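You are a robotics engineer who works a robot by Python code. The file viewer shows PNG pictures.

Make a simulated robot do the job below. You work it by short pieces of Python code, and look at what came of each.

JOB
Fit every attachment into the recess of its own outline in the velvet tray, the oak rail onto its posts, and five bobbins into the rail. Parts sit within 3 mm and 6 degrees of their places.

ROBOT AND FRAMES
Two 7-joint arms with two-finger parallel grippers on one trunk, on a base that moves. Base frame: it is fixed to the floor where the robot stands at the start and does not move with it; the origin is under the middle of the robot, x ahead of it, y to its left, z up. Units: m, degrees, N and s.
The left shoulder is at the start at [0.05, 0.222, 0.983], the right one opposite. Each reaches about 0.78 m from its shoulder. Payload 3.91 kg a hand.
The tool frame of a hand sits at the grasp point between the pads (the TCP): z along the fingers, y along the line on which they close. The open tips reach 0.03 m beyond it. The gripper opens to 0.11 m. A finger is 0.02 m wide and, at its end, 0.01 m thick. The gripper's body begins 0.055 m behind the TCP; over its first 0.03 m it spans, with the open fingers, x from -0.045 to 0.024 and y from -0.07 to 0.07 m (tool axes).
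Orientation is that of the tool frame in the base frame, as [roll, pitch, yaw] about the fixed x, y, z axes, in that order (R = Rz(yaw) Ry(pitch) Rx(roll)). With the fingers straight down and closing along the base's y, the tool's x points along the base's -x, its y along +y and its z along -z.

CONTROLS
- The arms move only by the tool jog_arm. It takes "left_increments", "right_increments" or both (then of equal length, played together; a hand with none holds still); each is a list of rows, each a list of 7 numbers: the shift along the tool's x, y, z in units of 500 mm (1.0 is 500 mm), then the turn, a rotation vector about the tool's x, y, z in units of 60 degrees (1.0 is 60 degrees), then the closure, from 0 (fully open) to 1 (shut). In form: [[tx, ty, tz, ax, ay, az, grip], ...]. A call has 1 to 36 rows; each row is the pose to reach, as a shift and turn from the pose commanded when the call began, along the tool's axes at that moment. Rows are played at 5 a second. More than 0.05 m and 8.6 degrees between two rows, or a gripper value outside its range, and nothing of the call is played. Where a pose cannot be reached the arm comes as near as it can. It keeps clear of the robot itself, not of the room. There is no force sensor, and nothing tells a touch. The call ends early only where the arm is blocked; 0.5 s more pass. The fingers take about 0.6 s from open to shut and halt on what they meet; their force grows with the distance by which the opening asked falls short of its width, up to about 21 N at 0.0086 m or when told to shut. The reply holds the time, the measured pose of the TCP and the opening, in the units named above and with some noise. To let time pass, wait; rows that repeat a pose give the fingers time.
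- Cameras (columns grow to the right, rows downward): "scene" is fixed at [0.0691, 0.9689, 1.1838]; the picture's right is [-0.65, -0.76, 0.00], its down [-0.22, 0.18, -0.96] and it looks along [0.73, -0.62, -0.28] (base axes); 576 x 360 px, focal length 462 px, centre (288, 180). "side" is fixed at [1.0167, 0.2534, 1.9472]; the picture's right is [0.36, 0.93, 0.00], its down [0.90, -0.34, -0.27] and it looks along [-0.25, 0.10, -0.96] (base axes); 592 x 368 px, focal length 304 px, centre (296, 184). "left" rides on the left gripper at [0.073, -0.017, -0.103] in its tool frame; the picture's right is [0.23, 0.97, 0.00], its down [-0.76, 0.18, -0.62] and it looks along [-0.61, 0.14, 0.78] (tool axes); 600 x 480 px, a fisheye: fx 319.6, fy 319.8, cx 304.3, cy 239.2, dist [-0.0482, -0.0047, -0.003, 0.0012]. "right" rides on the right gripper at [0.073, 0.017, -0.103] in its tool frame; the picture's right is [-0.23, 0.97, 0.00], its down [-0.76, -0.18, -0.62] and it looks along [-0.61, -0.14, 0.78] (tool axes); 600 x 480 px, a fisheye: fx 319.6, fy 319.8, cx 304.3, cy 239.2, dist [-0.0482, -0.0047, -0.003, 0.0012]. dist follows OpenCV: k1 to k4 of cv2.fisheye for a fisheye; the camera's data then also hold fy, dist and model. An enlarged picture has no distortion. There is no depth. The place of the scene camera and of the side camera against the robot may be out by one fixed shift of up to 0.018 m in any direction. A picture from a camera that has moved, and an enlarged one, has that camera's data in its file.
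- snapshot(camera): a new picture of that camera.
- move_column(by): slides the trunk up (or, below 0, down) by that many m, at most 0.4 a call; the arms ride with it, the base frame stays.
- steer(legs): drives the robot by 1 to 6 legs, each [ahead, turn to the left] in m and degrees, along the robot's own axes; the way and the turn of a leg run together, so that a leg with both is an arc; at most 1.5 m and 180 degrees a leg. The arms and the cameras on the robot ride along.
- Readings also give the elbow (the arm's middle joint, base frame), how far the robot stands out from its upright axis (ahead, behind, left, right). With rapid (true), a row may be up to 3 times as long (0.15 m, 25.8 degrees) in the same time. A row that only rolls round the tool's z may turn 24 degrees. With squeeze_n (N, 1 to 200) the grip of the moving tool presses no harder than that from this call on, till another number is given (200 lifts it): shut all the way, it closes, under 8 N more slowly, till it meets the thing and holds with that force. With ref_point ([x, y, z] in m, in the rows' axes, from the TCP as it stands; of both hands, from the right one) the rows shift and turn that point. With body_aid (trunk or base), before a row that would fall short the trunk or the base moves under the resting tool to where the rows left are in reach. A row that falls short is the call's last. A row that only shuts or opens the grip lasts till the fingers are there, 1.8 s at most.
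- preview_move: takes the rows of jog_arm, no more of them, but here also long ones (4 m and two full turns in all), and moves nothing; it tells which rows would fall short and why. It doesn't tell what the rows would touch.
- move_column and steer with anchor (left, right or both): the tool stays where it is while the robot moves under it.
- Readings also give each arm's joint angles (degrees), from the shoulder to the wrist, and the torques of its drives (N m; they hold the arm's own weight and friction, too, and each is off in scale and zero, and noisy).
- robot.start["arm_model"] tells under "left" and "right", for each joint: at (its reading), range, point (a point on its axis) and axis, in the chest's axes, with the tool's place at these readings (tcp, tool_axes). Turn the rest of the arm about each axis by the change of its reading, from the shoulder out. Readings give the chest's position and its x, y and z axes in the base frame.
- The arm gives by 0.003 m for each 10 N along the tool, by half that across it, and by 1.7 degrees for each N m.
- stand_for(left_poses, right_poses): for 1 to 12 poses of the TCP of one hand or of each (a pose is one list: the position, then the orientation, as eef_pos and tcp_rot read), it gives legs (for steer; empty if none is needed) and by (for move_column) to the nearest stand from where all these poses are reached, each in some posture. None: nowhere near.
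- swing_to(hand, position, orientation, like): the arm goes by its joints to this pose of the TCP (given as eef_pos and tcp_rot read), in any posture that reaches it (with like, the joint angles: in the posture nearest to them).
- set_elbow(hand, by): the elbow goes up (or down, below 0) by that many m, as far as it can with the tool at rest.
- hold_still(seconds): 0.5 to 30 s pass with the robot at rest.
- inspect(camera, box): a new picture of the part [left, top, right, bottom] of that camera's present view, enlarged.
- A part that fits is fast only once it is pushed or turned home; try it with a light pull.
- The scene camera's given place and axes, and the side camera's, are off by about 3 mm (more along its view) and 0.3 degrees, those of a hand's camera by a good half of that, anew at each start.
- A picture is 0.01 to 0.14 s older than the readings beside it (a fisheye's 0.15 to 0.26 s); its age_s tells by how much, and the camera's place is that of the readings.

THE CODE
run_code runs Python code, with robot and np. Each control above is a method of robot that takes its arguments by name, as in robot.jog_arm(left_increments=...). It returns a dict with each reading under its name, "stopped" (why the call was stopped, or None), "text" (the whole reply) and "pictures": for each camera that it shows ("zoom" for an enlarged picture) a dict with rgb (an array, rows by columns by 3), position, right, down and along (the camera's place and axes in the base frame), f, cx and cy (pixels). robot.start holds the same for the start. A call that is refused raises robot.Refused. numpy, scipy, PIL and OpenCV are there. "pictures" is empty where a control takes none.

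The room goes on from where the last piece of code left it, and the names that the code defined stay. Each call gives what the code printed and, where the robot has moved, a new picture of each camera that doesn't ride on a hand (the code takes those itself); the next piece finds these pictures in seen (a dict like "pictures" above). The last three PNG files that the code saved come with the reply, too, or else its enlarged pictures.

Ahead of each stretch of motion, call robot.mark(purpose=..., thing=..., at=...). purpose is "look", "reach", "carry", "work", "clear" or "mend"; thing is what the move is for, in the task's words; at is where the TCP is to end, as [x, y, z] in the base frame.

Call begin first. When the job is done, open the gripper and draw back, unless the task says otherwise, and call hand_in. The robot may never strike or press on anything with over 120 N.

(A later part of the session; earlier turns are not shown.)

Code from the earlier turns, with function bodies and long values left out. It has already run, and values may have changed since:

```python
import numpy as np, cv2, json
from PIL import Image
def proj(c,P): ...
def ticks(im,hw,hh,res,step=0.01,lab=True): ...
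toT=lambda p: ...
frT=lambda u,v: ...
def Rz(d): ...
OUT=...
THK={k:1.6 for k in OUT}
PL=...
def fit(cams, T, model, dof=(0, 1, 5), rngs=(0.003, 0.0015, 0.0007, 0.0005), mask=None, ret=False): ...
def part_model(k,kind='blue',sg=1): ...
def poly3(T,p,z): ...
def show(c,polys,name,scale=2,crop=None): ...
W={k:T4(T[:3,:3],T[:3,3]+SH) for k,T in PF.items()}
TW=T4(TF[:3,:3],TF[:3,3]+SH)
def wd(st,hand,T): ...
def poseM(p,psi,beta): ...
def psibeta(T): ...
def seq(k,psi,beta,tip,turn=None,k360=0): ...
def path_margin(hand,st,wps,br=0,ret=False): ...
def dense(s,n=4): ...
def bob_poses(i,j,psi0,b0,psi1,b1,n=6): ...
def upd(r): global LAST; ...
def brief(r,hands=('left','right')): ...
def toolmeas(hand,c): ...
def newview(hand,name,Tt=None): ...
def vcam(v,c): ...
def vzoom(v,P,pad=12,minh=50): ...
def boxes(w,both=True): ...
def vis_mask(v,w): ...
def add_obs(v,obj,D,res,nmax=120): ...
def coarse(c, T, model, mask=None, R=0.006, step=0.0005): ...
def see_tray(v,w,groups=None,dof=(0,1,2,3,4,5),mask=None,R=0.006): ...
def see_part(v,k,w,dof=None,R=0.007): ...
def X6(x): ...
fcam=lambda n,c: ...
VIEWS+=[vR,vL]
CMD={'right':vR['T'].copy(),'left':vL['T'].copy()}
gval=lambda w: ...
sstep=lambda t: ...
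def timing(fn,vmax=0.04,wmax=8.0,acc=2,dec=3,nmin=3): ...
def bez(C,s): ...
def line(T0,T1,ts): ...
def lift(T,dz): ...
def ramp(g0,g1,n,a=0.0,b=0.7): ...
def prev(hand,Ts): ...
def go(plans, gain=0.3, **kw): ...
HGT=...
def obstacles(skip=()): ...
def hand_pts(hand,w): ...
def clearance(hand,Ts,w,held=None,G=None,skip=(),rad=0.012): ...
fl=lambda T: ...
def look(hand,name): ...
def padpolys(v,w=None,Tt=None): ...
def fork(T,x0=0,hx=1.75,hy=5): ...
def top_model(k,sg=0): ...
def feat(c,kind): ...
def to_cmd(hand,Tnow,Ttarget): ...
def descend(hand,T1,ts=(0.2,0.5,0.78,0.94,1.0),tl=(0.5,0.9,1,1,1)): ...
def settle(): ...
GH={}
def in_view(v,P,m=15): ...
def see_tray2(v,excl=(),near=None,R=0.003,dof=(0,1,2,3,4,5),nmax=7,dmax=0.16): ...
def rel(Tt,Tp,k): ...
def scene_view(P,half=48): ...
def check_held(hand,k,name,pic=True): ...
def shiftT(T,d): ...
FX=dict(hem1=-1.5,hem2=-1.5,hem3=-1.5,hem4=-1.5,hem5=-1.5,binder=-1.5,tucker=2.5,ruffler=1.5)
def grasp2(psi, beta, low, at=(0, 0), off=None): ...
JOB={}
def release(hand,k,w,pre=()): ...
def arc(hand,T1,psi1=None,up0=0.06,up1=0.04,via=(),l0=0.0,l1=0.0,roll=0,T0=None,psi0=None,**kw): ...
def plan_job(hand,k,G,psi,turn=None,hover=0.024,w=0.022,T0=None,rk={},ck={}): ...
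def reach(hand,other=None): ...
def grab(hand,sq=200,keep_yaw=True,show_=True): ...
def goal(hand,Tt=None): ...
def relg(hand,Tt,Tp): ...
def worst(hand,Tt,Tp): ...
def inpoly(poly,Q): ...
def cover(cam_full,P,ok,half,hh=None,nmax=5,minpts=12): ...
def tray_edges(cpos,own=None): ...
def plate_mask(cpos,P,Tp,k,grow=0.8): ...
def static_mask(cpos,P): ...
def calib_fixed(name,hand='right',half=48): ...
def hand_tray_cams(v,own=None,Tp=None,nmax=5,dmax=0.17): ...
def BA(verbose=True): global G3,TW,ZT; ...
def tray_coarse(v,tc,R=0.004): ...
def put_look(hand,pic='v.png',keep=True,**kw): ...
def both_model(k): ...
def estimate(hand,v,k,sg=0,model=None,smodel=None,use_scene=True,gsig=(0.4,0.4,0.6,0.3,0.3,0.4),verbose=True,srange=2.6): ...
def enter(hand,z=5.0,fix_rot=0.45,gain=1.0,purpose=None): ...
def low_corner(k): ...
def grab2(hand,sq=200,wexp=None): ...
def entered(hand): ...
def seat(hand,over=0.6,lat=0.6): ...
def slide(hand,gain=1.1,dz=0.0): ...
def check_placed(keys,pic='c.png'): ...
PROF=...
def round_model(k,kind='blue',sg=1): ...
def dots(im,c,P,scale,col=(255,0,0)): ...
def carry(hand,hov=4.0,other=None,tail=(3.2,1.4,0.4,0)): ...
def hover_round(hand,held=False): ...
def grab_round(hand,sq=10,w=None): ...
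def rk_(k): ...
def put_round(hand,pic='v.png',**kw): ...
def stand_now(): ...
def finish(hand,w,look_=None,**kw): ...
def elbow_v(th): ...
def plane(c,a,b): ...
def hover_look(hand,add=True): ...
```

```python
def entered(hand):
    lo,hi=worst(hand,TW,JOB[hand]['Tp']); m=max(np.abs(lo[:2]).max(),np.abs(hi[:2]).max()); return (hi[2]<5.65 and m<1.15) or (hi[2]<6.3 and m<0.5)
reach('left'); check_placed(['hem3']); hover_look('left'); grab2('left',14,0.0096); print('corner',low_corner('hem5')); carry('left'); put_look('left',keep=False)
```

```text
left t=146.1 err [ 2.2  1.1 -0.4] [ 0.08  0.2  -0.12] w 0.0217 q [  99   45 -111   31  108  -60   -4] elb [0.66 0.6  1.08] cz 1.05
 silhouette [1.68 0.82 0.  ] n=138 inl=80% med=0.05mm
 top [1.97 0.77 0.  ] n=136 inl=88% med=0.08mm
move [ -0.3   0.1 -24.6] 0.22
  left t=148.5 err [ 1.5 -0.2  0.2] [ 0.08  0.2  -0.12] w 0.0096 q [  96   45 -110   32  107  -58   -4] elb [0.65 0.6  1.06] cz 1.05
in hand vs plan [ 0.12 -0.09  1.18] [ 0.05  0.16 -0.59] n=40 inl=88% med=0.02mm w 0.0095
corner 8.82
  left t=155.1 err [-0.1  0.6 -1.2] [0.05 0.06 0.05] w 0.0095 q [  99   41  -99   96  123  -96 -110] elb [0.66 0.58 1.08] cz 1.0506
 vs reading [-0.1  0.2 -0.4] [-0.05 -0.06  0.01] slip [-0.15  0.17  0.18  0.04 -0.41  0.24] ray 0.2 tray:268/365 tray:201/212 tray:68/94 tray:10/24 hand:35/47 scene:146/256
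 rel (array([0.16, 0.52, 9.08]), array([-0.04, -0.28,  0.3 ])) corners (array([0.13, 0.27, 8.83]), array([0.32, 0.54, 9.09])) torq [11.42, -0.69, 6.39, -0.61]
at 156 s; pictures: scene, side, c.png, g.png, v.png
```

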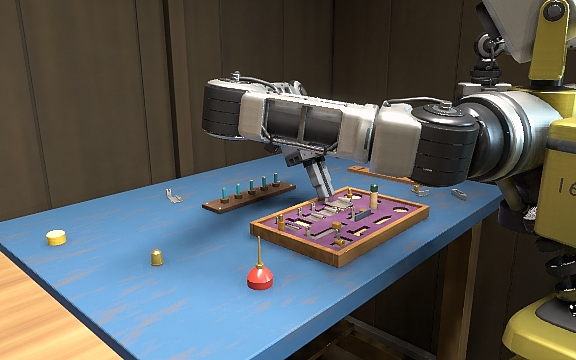

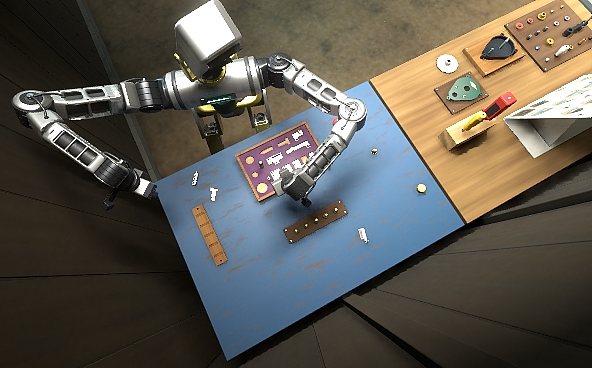

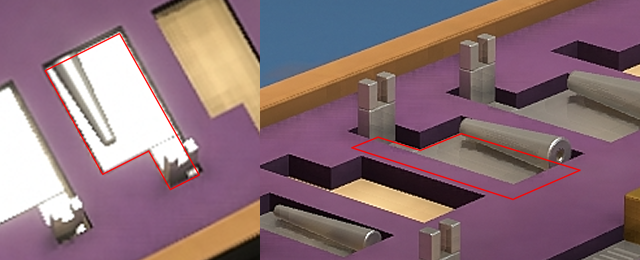

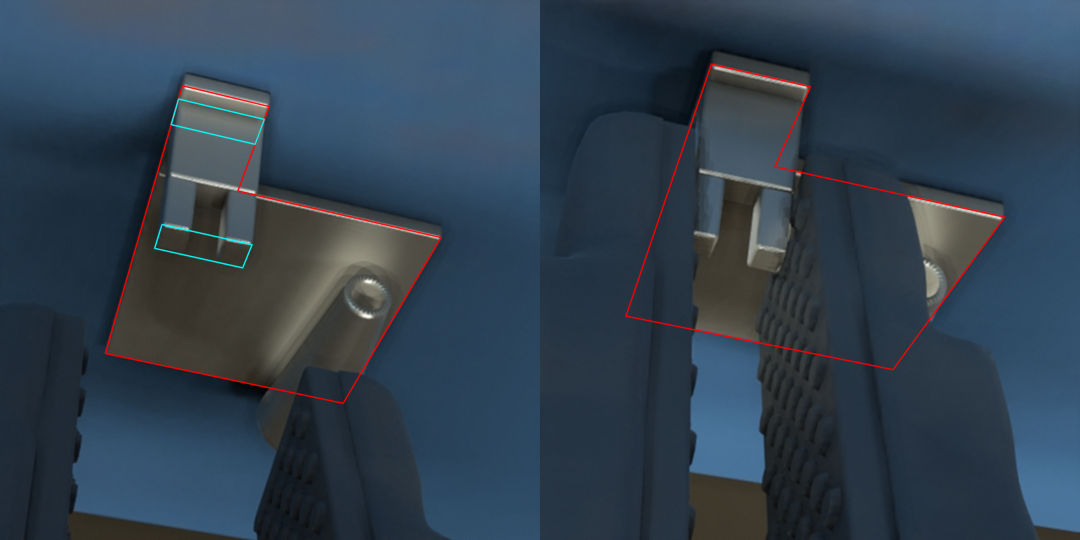

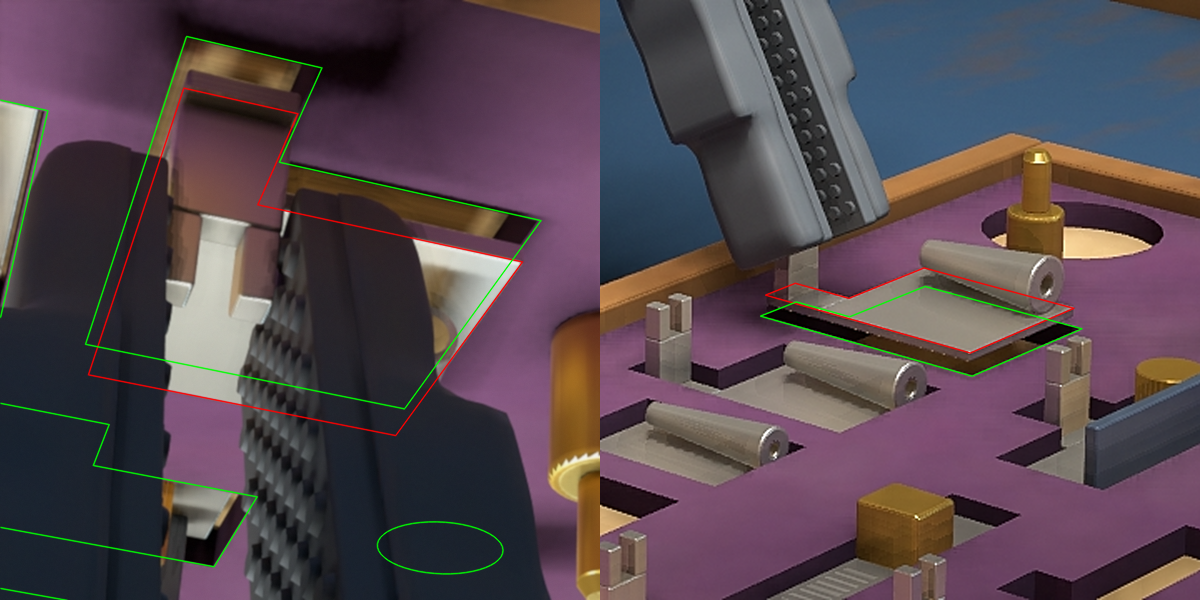

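```python
VIEWS.append(JOB['left']['vp'])
if finish('left',0.016):
    W['wax'][:3,:3]=np.eye(3); G=grasp2(-135,-19,8.8,off=4); plan_job('left','wax',G,-135,turn=90,w=0.046,ck=dict(l0=0.03,up0=0.12,l1=0.045,up1=0.06))
```

```text
move [-0.16 -0.45 -3.99] [0. 0. 0.]
  left t=156.6 err [ 1.5  0.8 -0.3] [0.05 0.06 0.05] w 0.0095 q [  99   41  -99   96  123  -96 -110] elb [0.66 0.58 1.08] cz 1.0506
 vs reading [-0.7 -0.7  0.4] [-0.05 -0.06  0.07] slip [-0.1  -0.02 -0.04 -0.05 -0.03  0.15] ray 0.2 tray:260/363 tray:200/214 tray:57/94 tray:20/22 tray:6/17 hand:33/47 scene:130/213
 rel (array([0.22, 0.38, 6.  ]), array([-0.08, -0.34,  0.41])) corners (array([0.18, 0.03, 5.71]), array([0.44, 0.41, 6.03])) torq [11.66, -0.4, 6.44, -0.56]
  left t=157.8 err [-0.9  2.3  1.5] [0.05 0.06 0.05] w 0.0095 q [  98   41  -99   96  122  -95 -110] elb [0.66 0.58 1.08] cz 1.0507
  left t=158.4 err [-0.1 -0.3 -1.1] [-0.07  0.25 -0.01] w 0.0154 q [  98   41  -99   96  122  -95 -110] elb [0.66 0.58 1.08] cz 1.0506
reach 17 [0, 26, 45, 59, 81, 83, 85, 85, 85, 84, 81, 77, 72, 64, 40, 21, 31]
carry 22 [13, 45, 71, 86, 96, 103, 108, 112, 115, 116, 117, 91, 90, 79, 77, 73, 67, 25, 79, 52, 32, 24] at put [20]
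every row is in reach
at 158 s; pictures: scene, side, v.png
```

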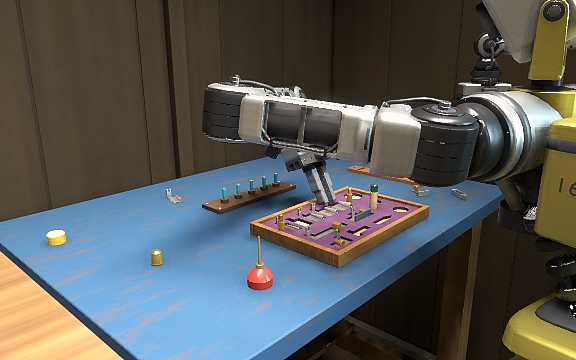

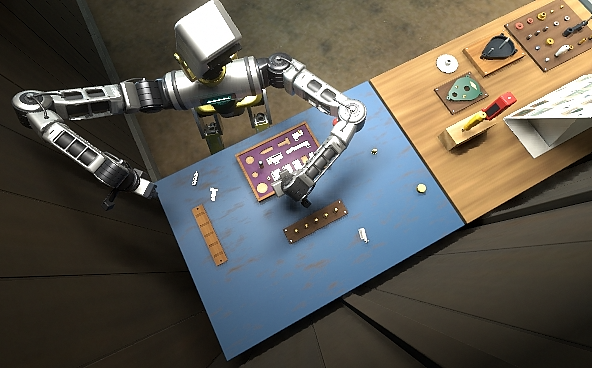

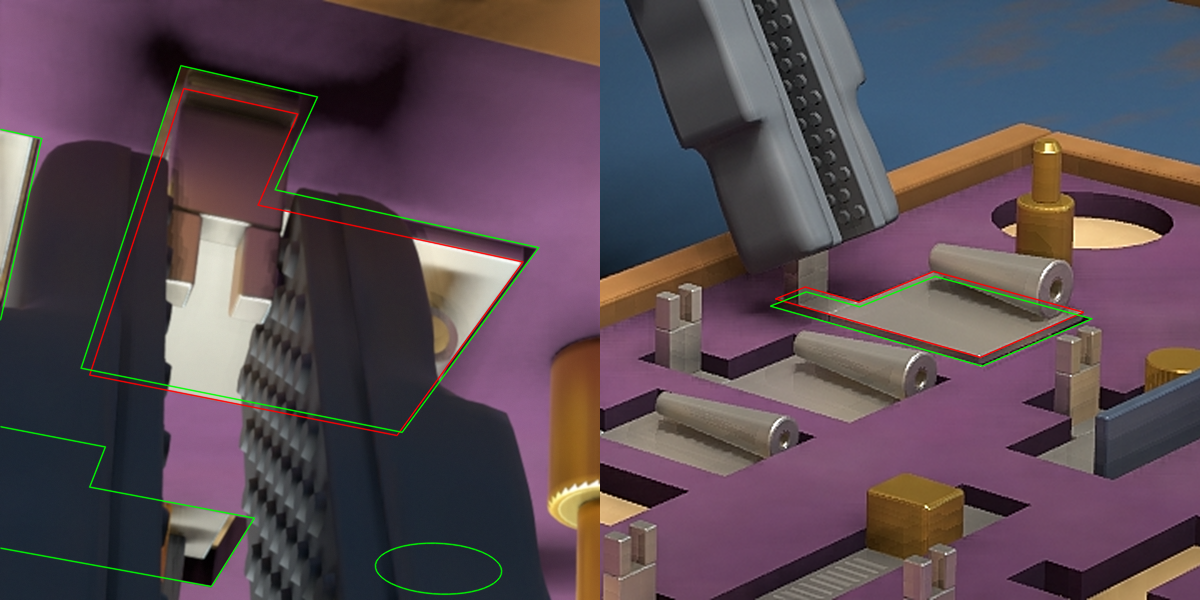

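```python
reach('left'); check_placed(['hem5']); hover_round('left')
```

```text
left t=162.2 err [ 1.2  0.8 -1.4] [0.07 0.07 0.13] w 0.0456 q [  98   58 -101   36   86  -75 -148] elb [0.61 0.65 1.07] cz 1.0515
 round [0.09 0.63 0.  ] n=95 inl=98% med=0.07mm
at 163 s; pictures: scene, side, c.png, g.png
```

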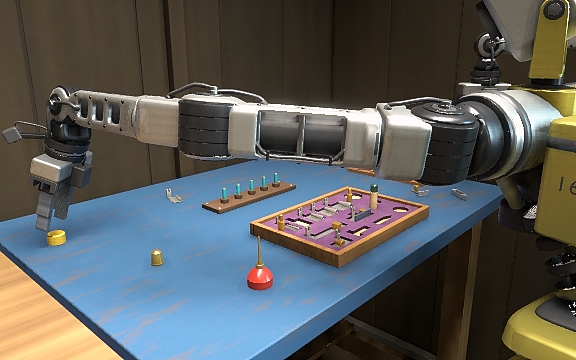

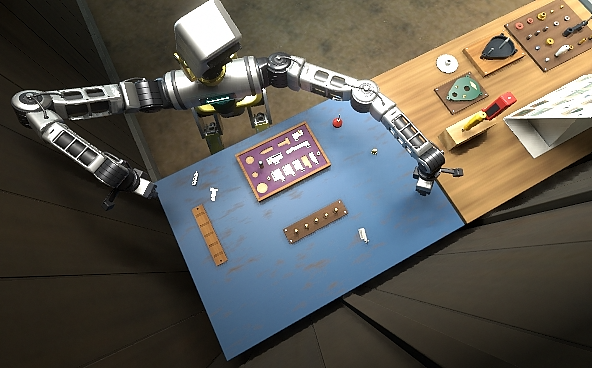

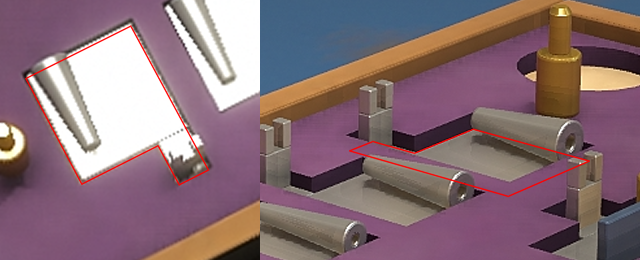

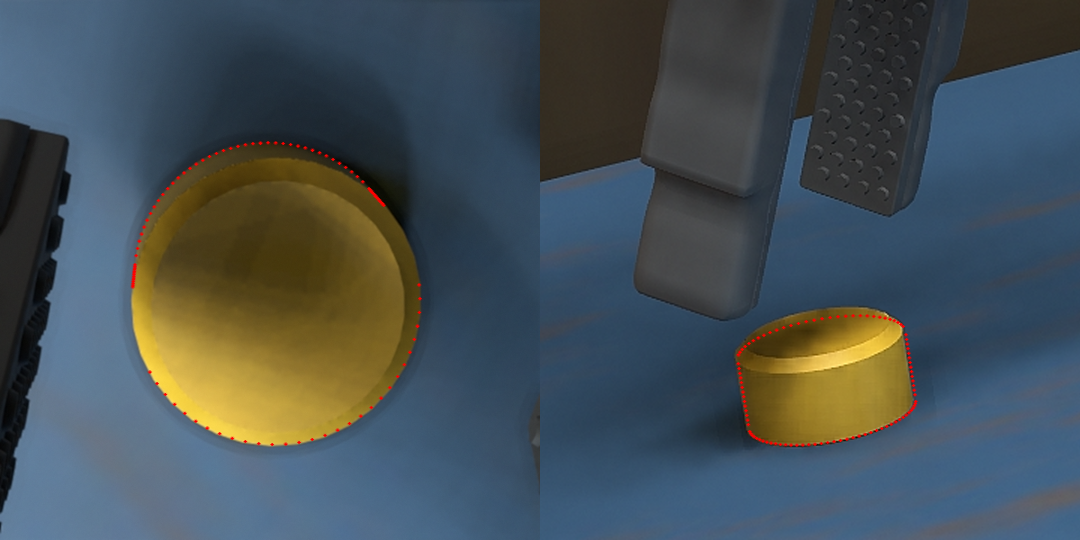

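```python
PROF['wax']['far']=[(15,14.0)]; PROF['wax']['side']=[(15,z) for z in np.arange(1,13.5,1)]; THK['wax']=14
JOB['left']['G']=grasp2(-135,-19,8.3,off=3.8)
grab_round('left',12); assert 0.0285<LAST['left_width']<0.031; print('corner',low_corner('wax'))
carry('left'); put_round('left')
```

```text
move [ -0.7   0.3 -24.1] 0.11
  left t=164.7 err [-0.9  1.9 -0.4] [ 0.14 -0.    0.03] w 0.0292 q [  95   59 -100   37   86  -73 -147] elb [0.61 0.65 1.06] cz 1.0515
 round [0.41 0.55 0.  ] n=57 inl=79% med=0.07mm
in hand vs plan [ 0.42  0.45 -0.34] w 0.0294
corner 8.63
  left t=170.9 err [ 0.9  1.8 -0.3] [-0.06  0.08  0.11] w 0.0293 q [ 122   13 -114  115  129  -77   48] elb [0.66 0.45 1.2 ] cz 1.0508
 vs reading [-0.3 -0.7 -0.7] [ 0.07 -0.12  0.09] slip [-0.17 -0.16 -0.03  0.03 -0.21  0.  ] ray -1.6 tray:126/216 tray:205/205 tray:52/83 tray:52/73 tray:43/43 tray:20/26 hand:38/61 scene:57/75
 rel (array([0.92, 0.93, 9.21]), array([ 0.06,  0.02, -0.04])) corners (array([0.91, 0.92, 9.2 ]), array([0.93, 0.94, 9.23])) torq [9.47, 1.21, 4.95, -2.03]
at 171 s; pictures: scene, side, g.png, v.png
```

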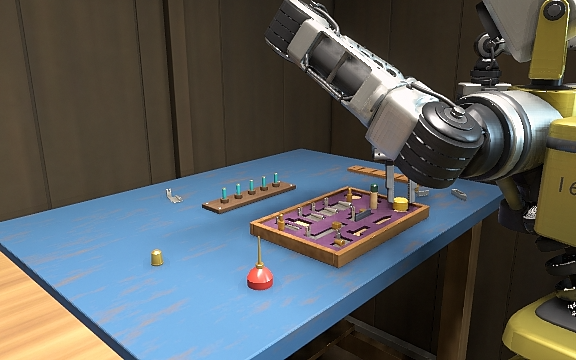

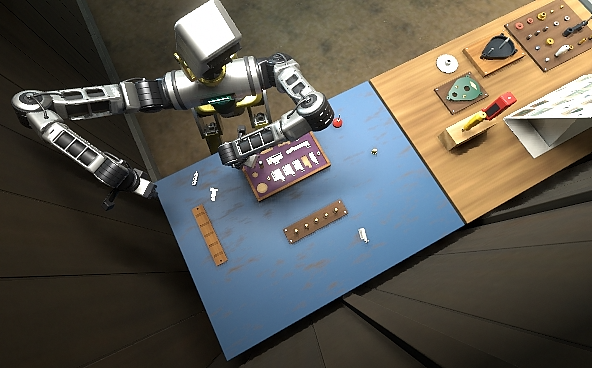

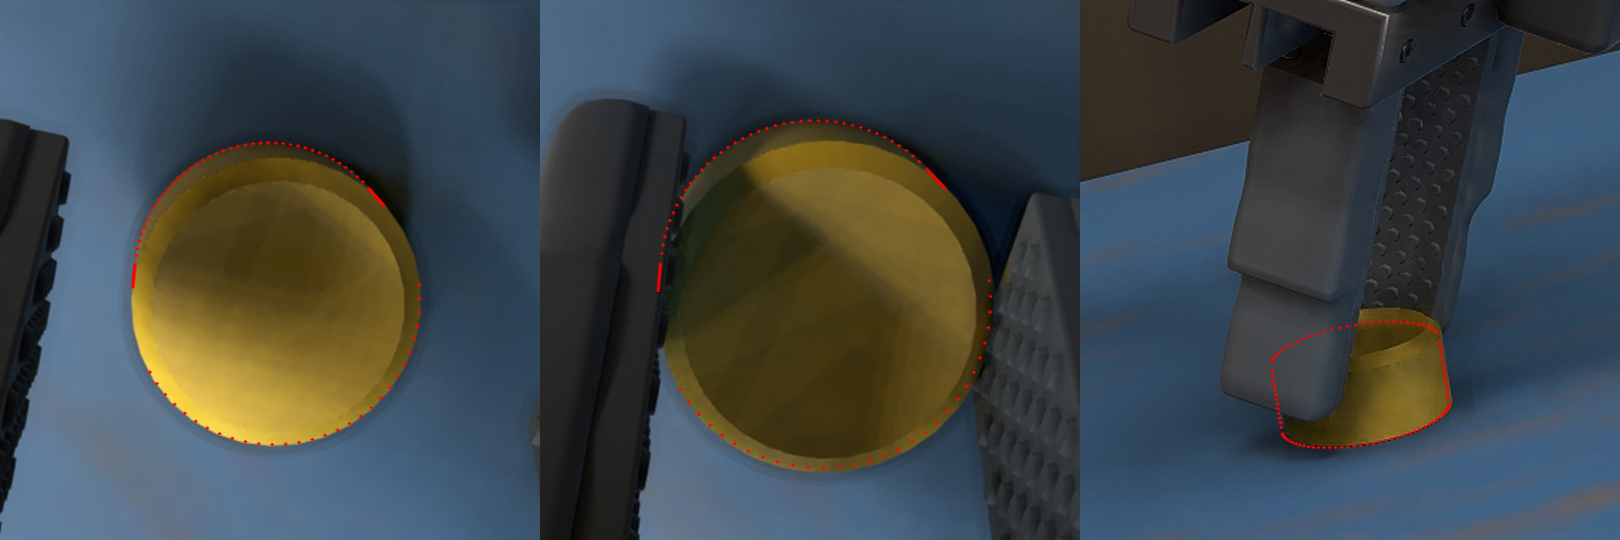

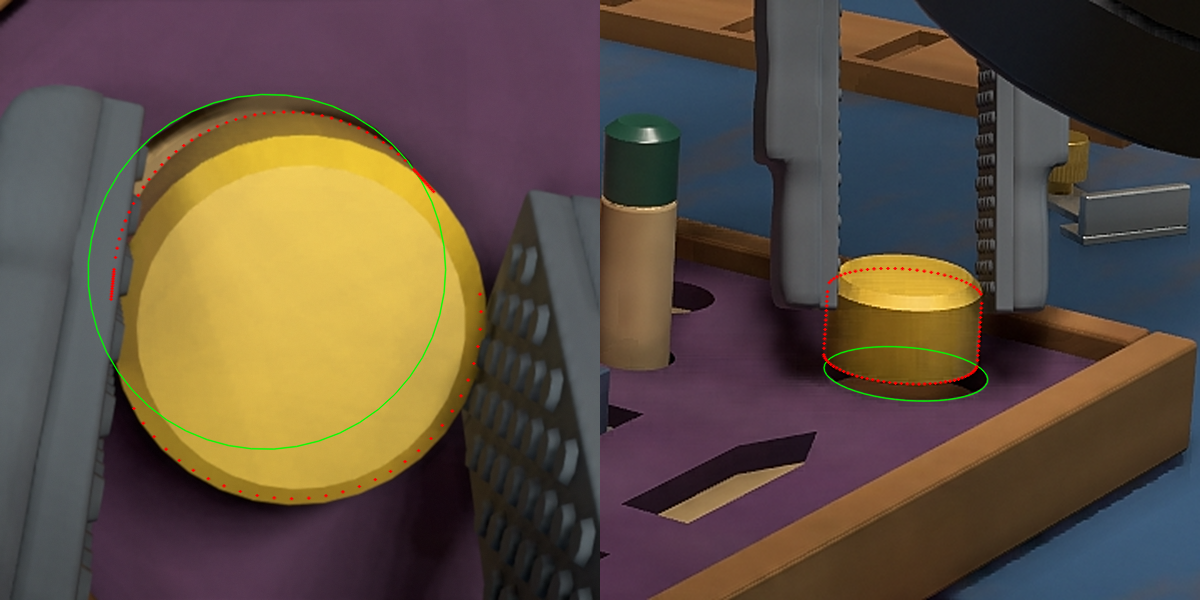

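```python
PROF['wax']['far']=[(15,15.3)]
if finish('left',0.036,look_=lambda:put_round('left',srange=0.8)):
    W['thimble'][:3,:3]=np.eye(3); G=grasp2(-50,0,9.5); plan_job('left','thimble',G,-50,turn=0,w=0.032,hover=0.026,rk=dict(l0=0.055,up0=0.08),ck=dict(l0=0.03,up0=0.1,l1=0.05,up1=0.05))
cs=scene_view(W['thimble'][:3,3]+[0,0,0.012]); T=W['thimble']; o=cs['position']-T[:3,3]; az=np.degrees(np.arctan2(o[1],o[0]))
# profile view of the thimble
Y,Zz=np.meshgrid(np.arange(-15,15,0.06),np.arange(27,-3,-0.06)); P=T[:3,3]+(Y.reshape(-1,1)*(Rz(az)@[0,1,0])+Zz.reshape(-1,1)*np.array([0,0,1.]))/1000; uv=proj(cs,P).astype(np.float32)-0.5
im=cv2.remap(cs['rgb'],uv[:,0].reshape(Y.shape),uv[:,1].reshape(Y.shape),cv2.INTER_CUBIC); Image.fromarray(ticks(im,0.015,0.015,0.00006,0.003)).save('t.png')
```

```text
move [-0.8  -1.04 -4.21] [0. 0. 0.]
  left t=172.5 err [ 0.5  0.9 -0.6] [0.02 0.15 0.11] w 0.0293 q [ 121   13 -114  115  129  -76   48] elb [0.66 0.45 1.2 ] cz 1.0508
 vs reading [-0.3 -0.2  0.4] [-0.03 -0.16  0.06] slip [ 0.   -0.04  0.06  0.18  0.32 -0.  ] ray 0.8 tray:141/220 tray:195/195 tray:92/95 tray:39/61 tray:43/43 tray:14/14 hand:53/57 scene:22/44
 rel (array([-0.54, -0.64,  5.31]), array([-0.25,  0.25, -0.03])) corners (array([-0.55, -0.65,  5.22]), array([-0.53, -0.63,  5.4 ])) torq [9.59, 1.17, 4.98, -1.96]
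  left t=173.7 err [-0.3  0.4  2. ] [0.08 0.08 0.07] w 0.0293 q [ 120   13 -114  115  128  -76   48] elb [0.67 0.44 1.19] cz 1.0509
  left t=174.3 err [1.5 0.3 0.3] [0.01 0.01 0.07] w 0.0359 q [ 120   13 -114  115  128  -76   48] elb [0.67 0.44 1.19] cz 1.0508
reach 17 [2, 35, 29, 74, 79, 80, 79, 77, 63, 54, 96, 91, 82, 48, 33, 42, 34]
carry 17 [13, 46, 71, 85, 94, 101, 80, 73, 83, 74, 73, 69, 37, 84, 53, 32, 24] at put [21]
every row is in reach
at 174 s; pictures: scene, side, v.png, t.png
```

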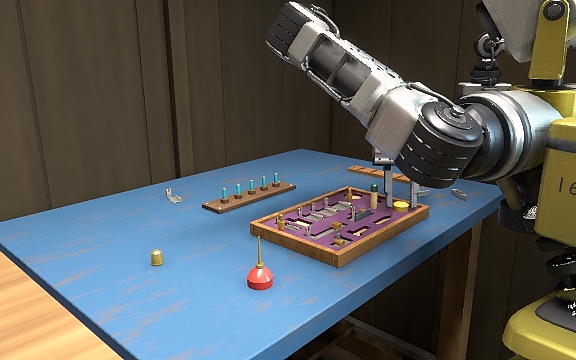

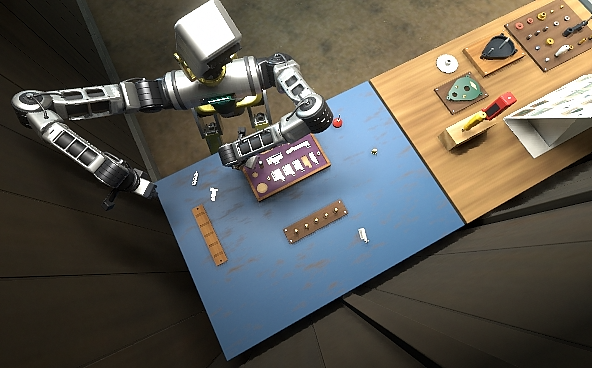

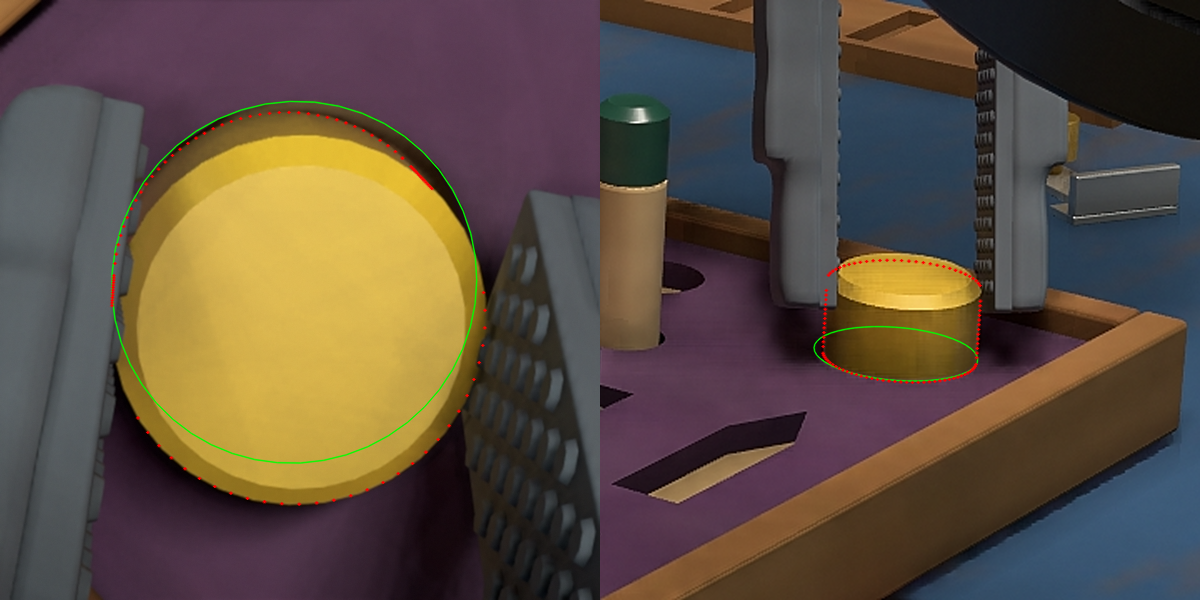

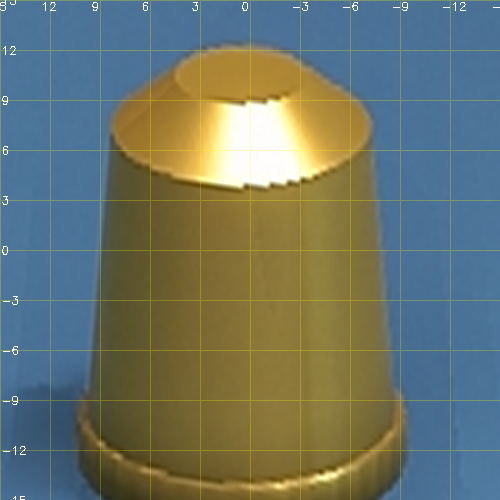

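```python
PROF['thimble']=dict(near=[(9.8,0.2)],side=[(9.8,z) for z in (0.6,1.4)]+[(9.2-(z-2)*0.08,z) for z in np.arange(7,18.5,1)],far=[])
G=grasp2(-68,0,11); plan_job('left','thimble',G,-68,turn=0,w=0.031,hover=0.024,rk=dict(l0=0.055,up0=0.08),ck=dict(l0=0.03,up0=0.1,l1=0.05,up1=0.05))
reach('left'); check_placed(['wax']); hover_round('left')
```

```text
reach 17 [2, 35, 29, 74, 79, 80, 79, 81, 62, 54, 98, 91, 82, 70, 33, 41, 34]
carry 17 [13, 46, 71, 85, 94, 101, 80, 73, 107, 74, 73, 69, 62, 84, 53, 32, 24] at put [23]
every row is in reach
  left t=178.1 err [-0.5  0.4 -1.4] [-0.26  0.11 -0.3 ] w 0.0311 q [ 125   94 -115   97   89 -100  -56] elb [0.45 0.73 1.04] cz 1.0516
 round [0.71 0.49 0.  ] n=57 inl=91% med=0.07mm
at 179 s; pictures: scene, side, c.png, g.png
```

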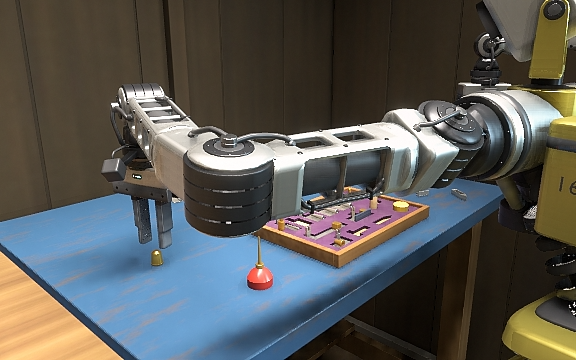

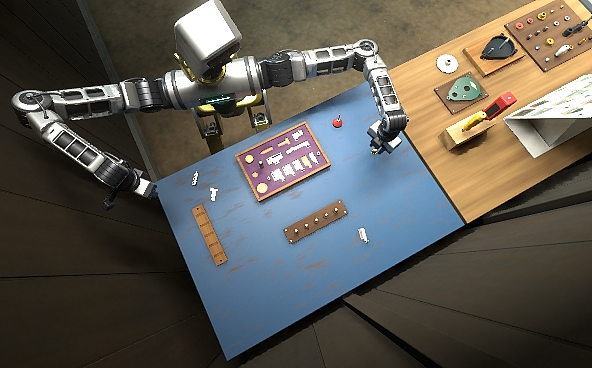

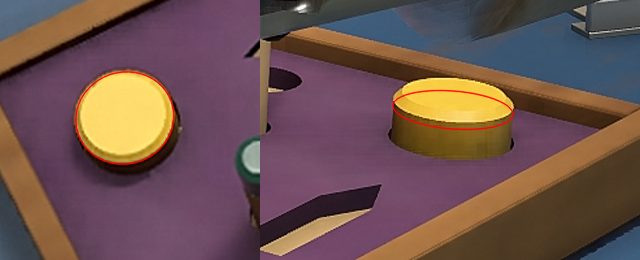

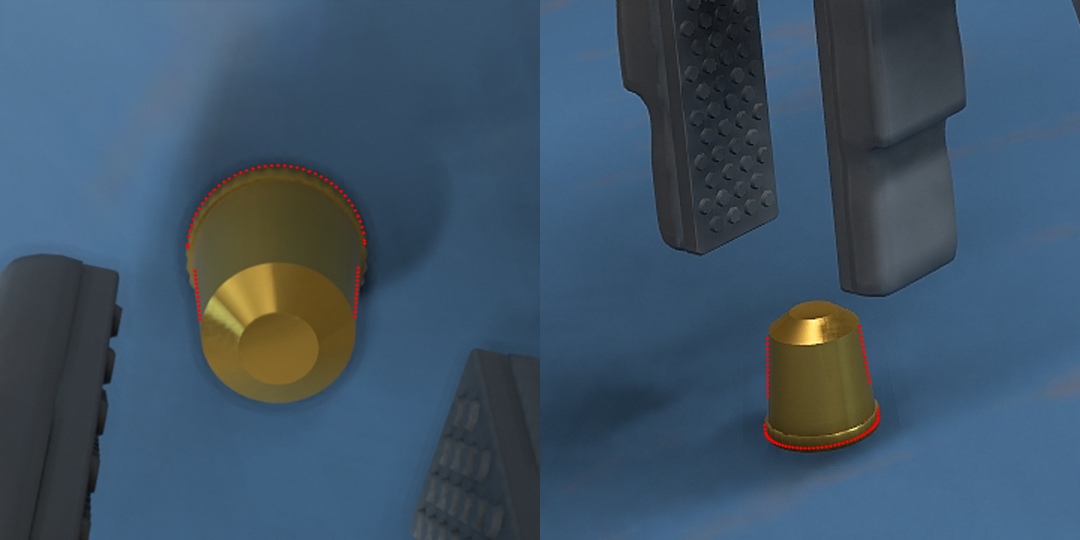

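```python
grab_round('left',10); assert 0.015<LAST['left_width']<0.0195; print('corner',low_corner('thimble'))
carry('left'); put_round('left')
```

```text
move [  0.6  -0.1 -23.2] 0.34
  left t=181.3 err [ 0.1  1.4 -0.6] [-0.17  0.15 -0.3 ] w 0.016 q [ 122   94 -116   97   89  -96  -56] elb [0.45 0.73 1.04] cz 1.0516
 round [ 0.02 -0.18  0.  ] n=24 inl=100% med=0.05mm
in hand vs plan [ 0.12 -0.09  0.08] w 0.016
corner 10.91
  left t=186.2 err [-0.3  0.2 -0.2] [-0.04  0.01 -0.05] w 0.016 q [ 117   25 -109  120  109  -72   27] elb [0.67 0.51 1.17] cz 1.0517
 vs reading [-0.1  0.3 -0.3] [ 0.06 -0.13  0.03] slip [-0.14 -0.26 -0.28 -0.04  0.03  0.  ] ray -0.6 tray:103/103 tray:29/33 tray:27/27 tray:22/22 tray:17/19 hand:18/25 scene:19/21
 rel (array([-0.02,  0.08,  8.8 ]), array([-0.24,  0.06, -0.02])) corners (array([-0.02,  0.07,  8.75]), array([-0.02,  0.08,  8.84])) torq [9.56, -0.04, 5.45, -1.8]
at 187 s; pictures: scene, side, g.png, v.png
```

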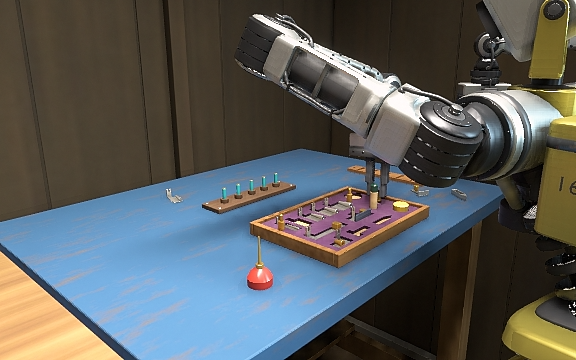

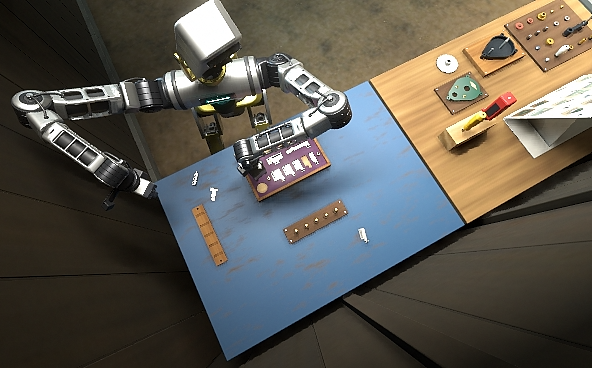

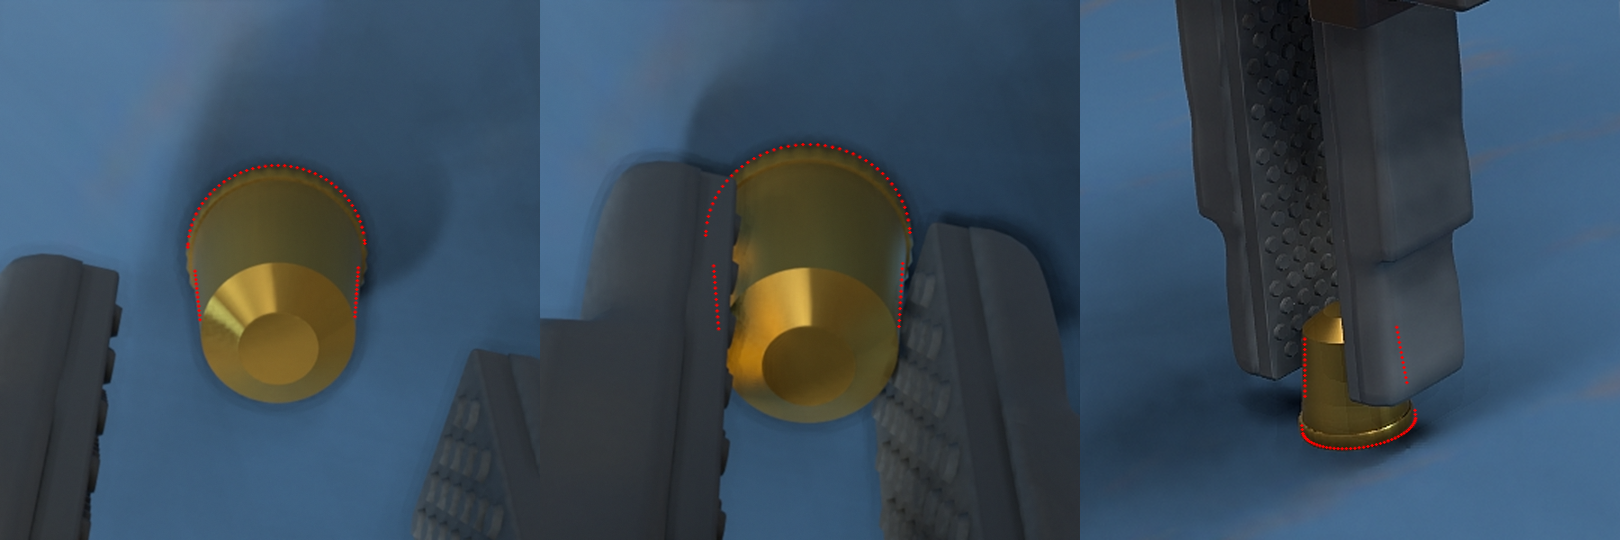

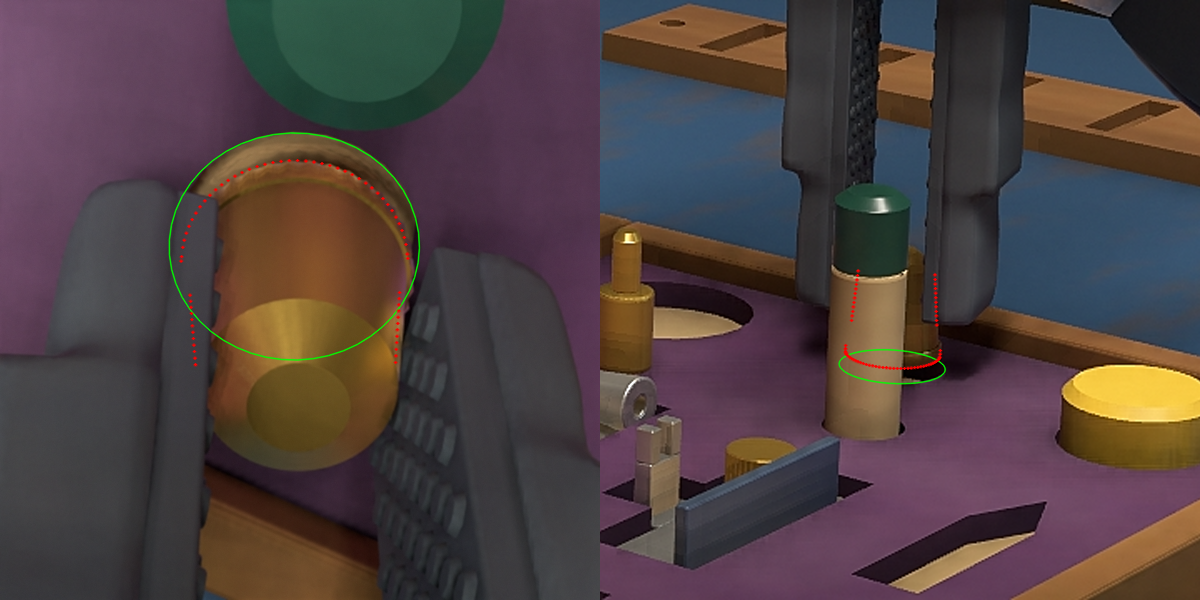

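```python
ok=finish('left',0.023,look_=lambda:put_round('left',srange=0.6))
W['oil'][:3,:3]=np.eye(3); PL['rail']=(43.3,23.3)
def score(st):
    o={}
    o['oil']=max(path_margin('left',st,dense(seq('oil',p,0,28,0)),1) for p in (-20,))
    o['shuttle']=path_margin('right',st,dense(seq('shuttle',-90,0,7)),0)
    o['guide']=path_margin('right',st,dense(seq('guide',180,0,7)),0)
    o['rail']=max(path_margin('right',st,dense(seq('rail',p,0,2,t)),0) for p,t in ((90,-90),(-90,-90),(90,90)))
    o['bobL']=[round(max(path_margin('left',st,bob_poses(i,i,d,45,-173,-45),1) for d in (-25,-10,7))) for i in (0,2,4)]
    o['bobR']=[round(max(path_margin('right',st,bob_poses(i,i,*a),0) for a in ((30,45,-173,-45),(7,45,-173,-45),(210,-45,367,45)))) for i in (0,2,4)]
    return {k:(round(v) if np.isscalar(v) else v) for k,v in o.items()}
for st in [(-0.27,0.40,0,1.05),(-0.27,0.40,4,1.05),(-0.27,0.40,8,1.05),(-0.25,0.395,5,1.05),(-0.27,0.43,0,1.05),(-0.25,0.42,2,1.05),(-0.29,0.40,6,1.05)]: print(st,score(st))
```

```text
move [ 0.03 -0.07 -3.8 ] [0. 0. 0.]
  left t=187.7 err [ 0.7 -0.1 -0.1] [-0.04  0.01 -0.05] w 0.016 q [ 117   25 -109  120  108  -72   27] elb [0.66 0.51 1.17] cz 1.0517
 vs reading [-0.6  0.3 -0.6] [ 0.01 -0.17  0.03] slip [ 0.18 -0.08 -0.33  0.11  0.04  0.  ] ray -0.6 tray:102/102 tray:30/35 tray:27/27 tray:19/19 tray:17/19 hand:11/14 scene:10/34
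 rel (array([ 0.16, -0.03,  5.29]), array([-0.12,  0.1 , -0.04])) corners (array([ 0.15, -0.04,  5.26]), array([ 0.17, -0.03,  5.32])) torq [9.93, 0.21, 5.55, -1.83]
  left t=189.2 err [-1.4 -0.4  0.8] [-0.04  0.01 -0.05] w 0.016 q [ 116   25 -110  120  108  -72   28] elb [0.67 0.51 1.17] cz 1.0518
  left t=190.2 err [-1.6 -0.3  0.7] [-0.04  0.01 -0.05] w 0.0267 q [ 116   25 -110  120  108  -72   28] elb [0.67 0.51 1.17] cz 1.0517
(-0.27, 0.4, 0, 1.05) {'oil': 8, 'shuttle': 14, 'guide': 0, 'rail': 0, 'bobL': [11, 16, 21], 'bobR': [-15, 6, 21]}
(-0.27, 0.4, 4, 1.05) {'oil': 2, 'shuttle': 11, 'guide': 5, 'rail': 6, 'bobL': [14, 20, 14], 'bobR': [-5, 10, 24]}
(-0.27, 0.4, 8, 1.05) {'oil': -5, 'shuttle': 8, 'guide': 9, 'rail': 13, 'bobL': [18, 18, 6], 'bobR': [0, 15, 24]}
(-0.25, 0.395, 5, 1.05) {'oil': 4, 'shuttle': 5, 'guide': 5, 'rail': 8, 'bobL': [10, 16, 16], 'bobR': [-5, 10, 23]}
(-0.27, 0.43, 0, 1.05) {'oil': 2, 'shuttle': 15, 'guide': 6, 'rail': 6, 'bobL': [12, 19, 16], 'bobR': [-4, 12, 26]}
(-0.25, 0.42, 2, 1.05) {'oil': 3, 'shuttle': 9, 'guide': 6, 'rail': 9, 'bobL': [9, 16, 17], 'bobR': [-4, 11, 22]}
(-0.29, 0.4, 6, 1.05) {'oil': -5, 'shuttle': 13, 'guide': 7, 'rail': 8, 'bobL': [20, 17, 4], 'bobR': [-5, 13, 26]}
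at 190 s; pictures: scene, side, v.png
```

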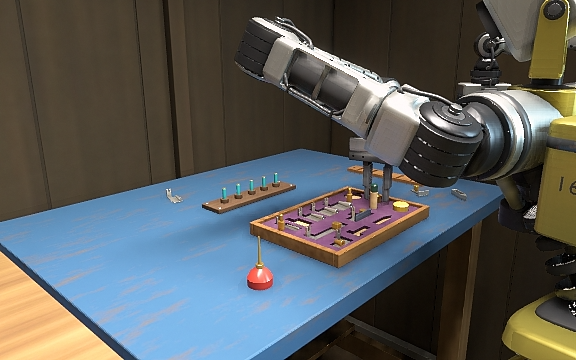

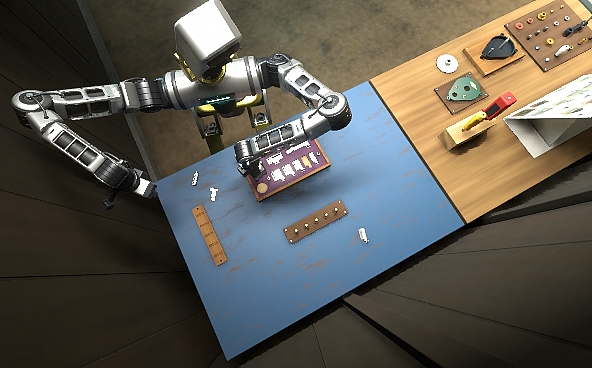

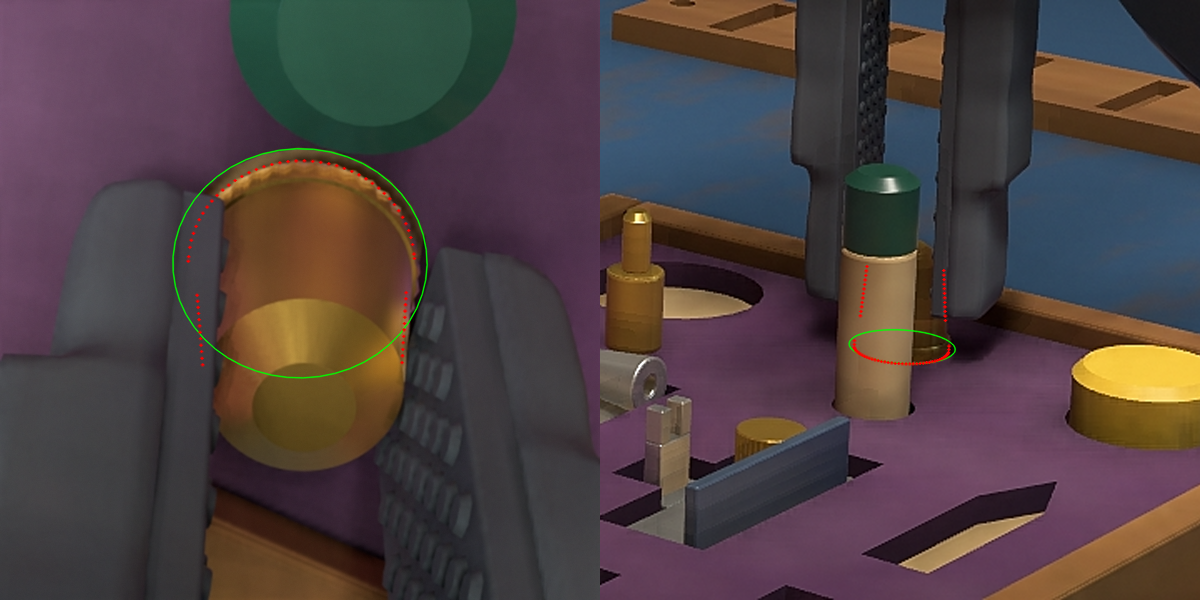

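```python
G=grasp2(0,21,10,(FX['hem2'],0),off=4); plan_job('left','hem2',G,-9,w=0.021,rk=dict(l0=0.055,up0=0.06))
print('wd',wd(stand_now(),'left',JOB['left']['H']))
t=prev('left',JOB['left']['P1']+[JOB['left']['A']]); assert 'every row' in t,t
reach('left'); check_placed(['thimble']); hover_look('left'); grab2('left',14,0.0096); print('corner',low_corner('hem2'))
```

```text
reach 17 [0, 31, 58, 54, 80, 82, 106, 104, 101, 83, 51, 86, 78, 47, 33, 19, 11]
carry 13 [13, 41, 58, 68, 73, 52, 78, 78, 50, 43, 26, 6, -1] at put [22]
every row is in reach
wd 0.5628885481422248
  left t=194.0 err [-0.1 -0.3 -1.8] [ 0.   -0.   -0.19] w 0.0208 q [ 100   36 -111   40  106  -66    0] elb [0.67 0.56 1.09] cz 1.052
 silhouette [1.1  0.43 0.  ] n=130 inl=96% med=0.03mm
 top [1.21 0.38 0.  ] n=128 inl=98% med=0.08mm
move [  0.4   0.8 -22.9] 0.24
  left t=196.5 err [ 0.4  0.9 -0.2] [-0.09  0.02 -0.32] w 0.0094 q [  98   36 -110   40  106  -64    0] elb [0.67 0.56 1.08] cz 1.052
in hand vs plan [-0.55  0.19 -0.72] [0.08 0.02 1.12] n=129 inl=97% med=0.05mm w 0.0093
corner 10.72
at 197 s; pictures: scene, side, c.png, g.png
```

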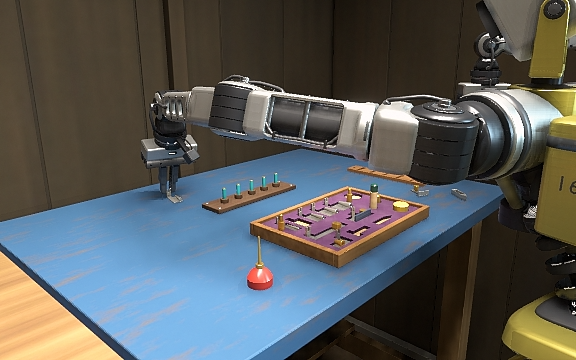

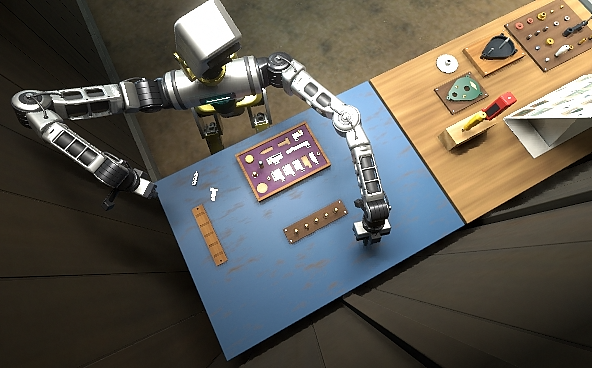

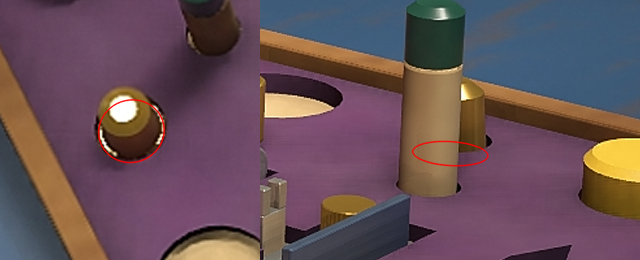

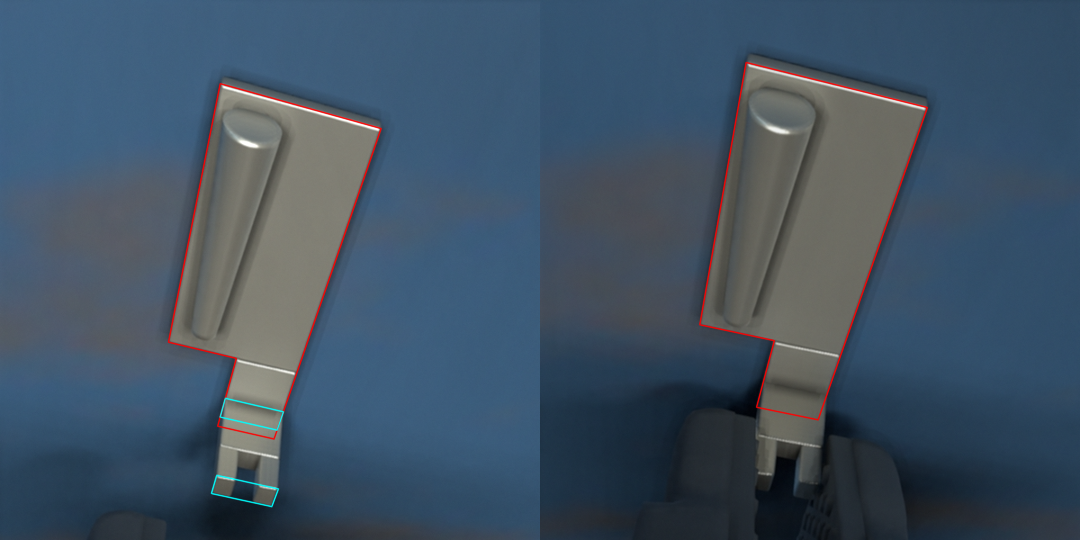

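```python
r=settle(); brief(r); print(stand_now())
J=JOB['left']; print(toT(CMD['left'][:2,3]),toT(CMD['right'][:2,3]), J['turn'],J['psi'],J['ck'])
B=goal('left')@GH['hem2']; print('put',B[:3,3],toT(B[:2,3]),psibeta(B))
pm=np.r_[frT(0.33,0.56),0.97]; Tm_=poseM(pm,J['psi']+J['turn']*0.6,21)
P=arc('left',Tm_,J['psi']+J['turn']*0.6,l0=0.015,up0=0.07,up1=0.0)
print(len(P),clearance('left',P,0.01,'hem2',GH['hem2'],rad=0.008)); print(prev('left',P))
print(PL)
```

```text
t 197.5 stopped None base [0.3242, 0.2207, -8.1] chest z 1.052
  left [1.0268 0.5205 0.8824] psi,beta [-9.44 21.  ] w 0.0093 q [97.7, 36.5, -110.0, 39.6, 105.9, -64.0, 0.1] elbow [0.672, 0.5603, 1.0767]
  right [ 0.6262 -0.1147  0.9854] psi,beta [138.3   0.1] w 0.0269 q [158.3, 59.7, -145.5, 119.8, -61.0, 83.9, 76.4] elbow [0.3795, -0.2619, 1.1955]
(np.float64(-0.1809513868788463), np.float64(0.3842217141008849), -15.0, 1.052)
[0.5521 0.5967] [0.0783 0.0142] 15.873942076056807 -9 {'l0': 0.015, 'up0': 0.08, 'l1': 0.03, 'up1': 0.035}
put [0.6978 0.4343 0.8956] [0.2156 0.5514] (np.float64(5.639674954572582), np.float64(21.023475925321698))
9 [14, 42, 61, 72, 79, 59, 86, 87, 87]
every row is in reach
{'hem1': (70.3, 108.3), 'hem2': (70.3, 80.4), 'hem3': (70.3, 47.3), 'hem4': (70.3, 9.3), 'hem5': (70.3, -33.7), 'tucker': (-8.6, 112.3), 'binder': (-49.7, 85.3), 'ruffler': (-4.7, -24.6), 'guide': (-62.8, 56.35), 'shuttle': (-64.7, -32.75), 'wax': (-60.8, -110.7), 'thimble': (1.2, -118.7), 'case': (-14.8, -82.8), 'oil': (59.2, -117.7), 'rail': (43.3, 23.3)}
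at 198 s; pictures: scene, side
```

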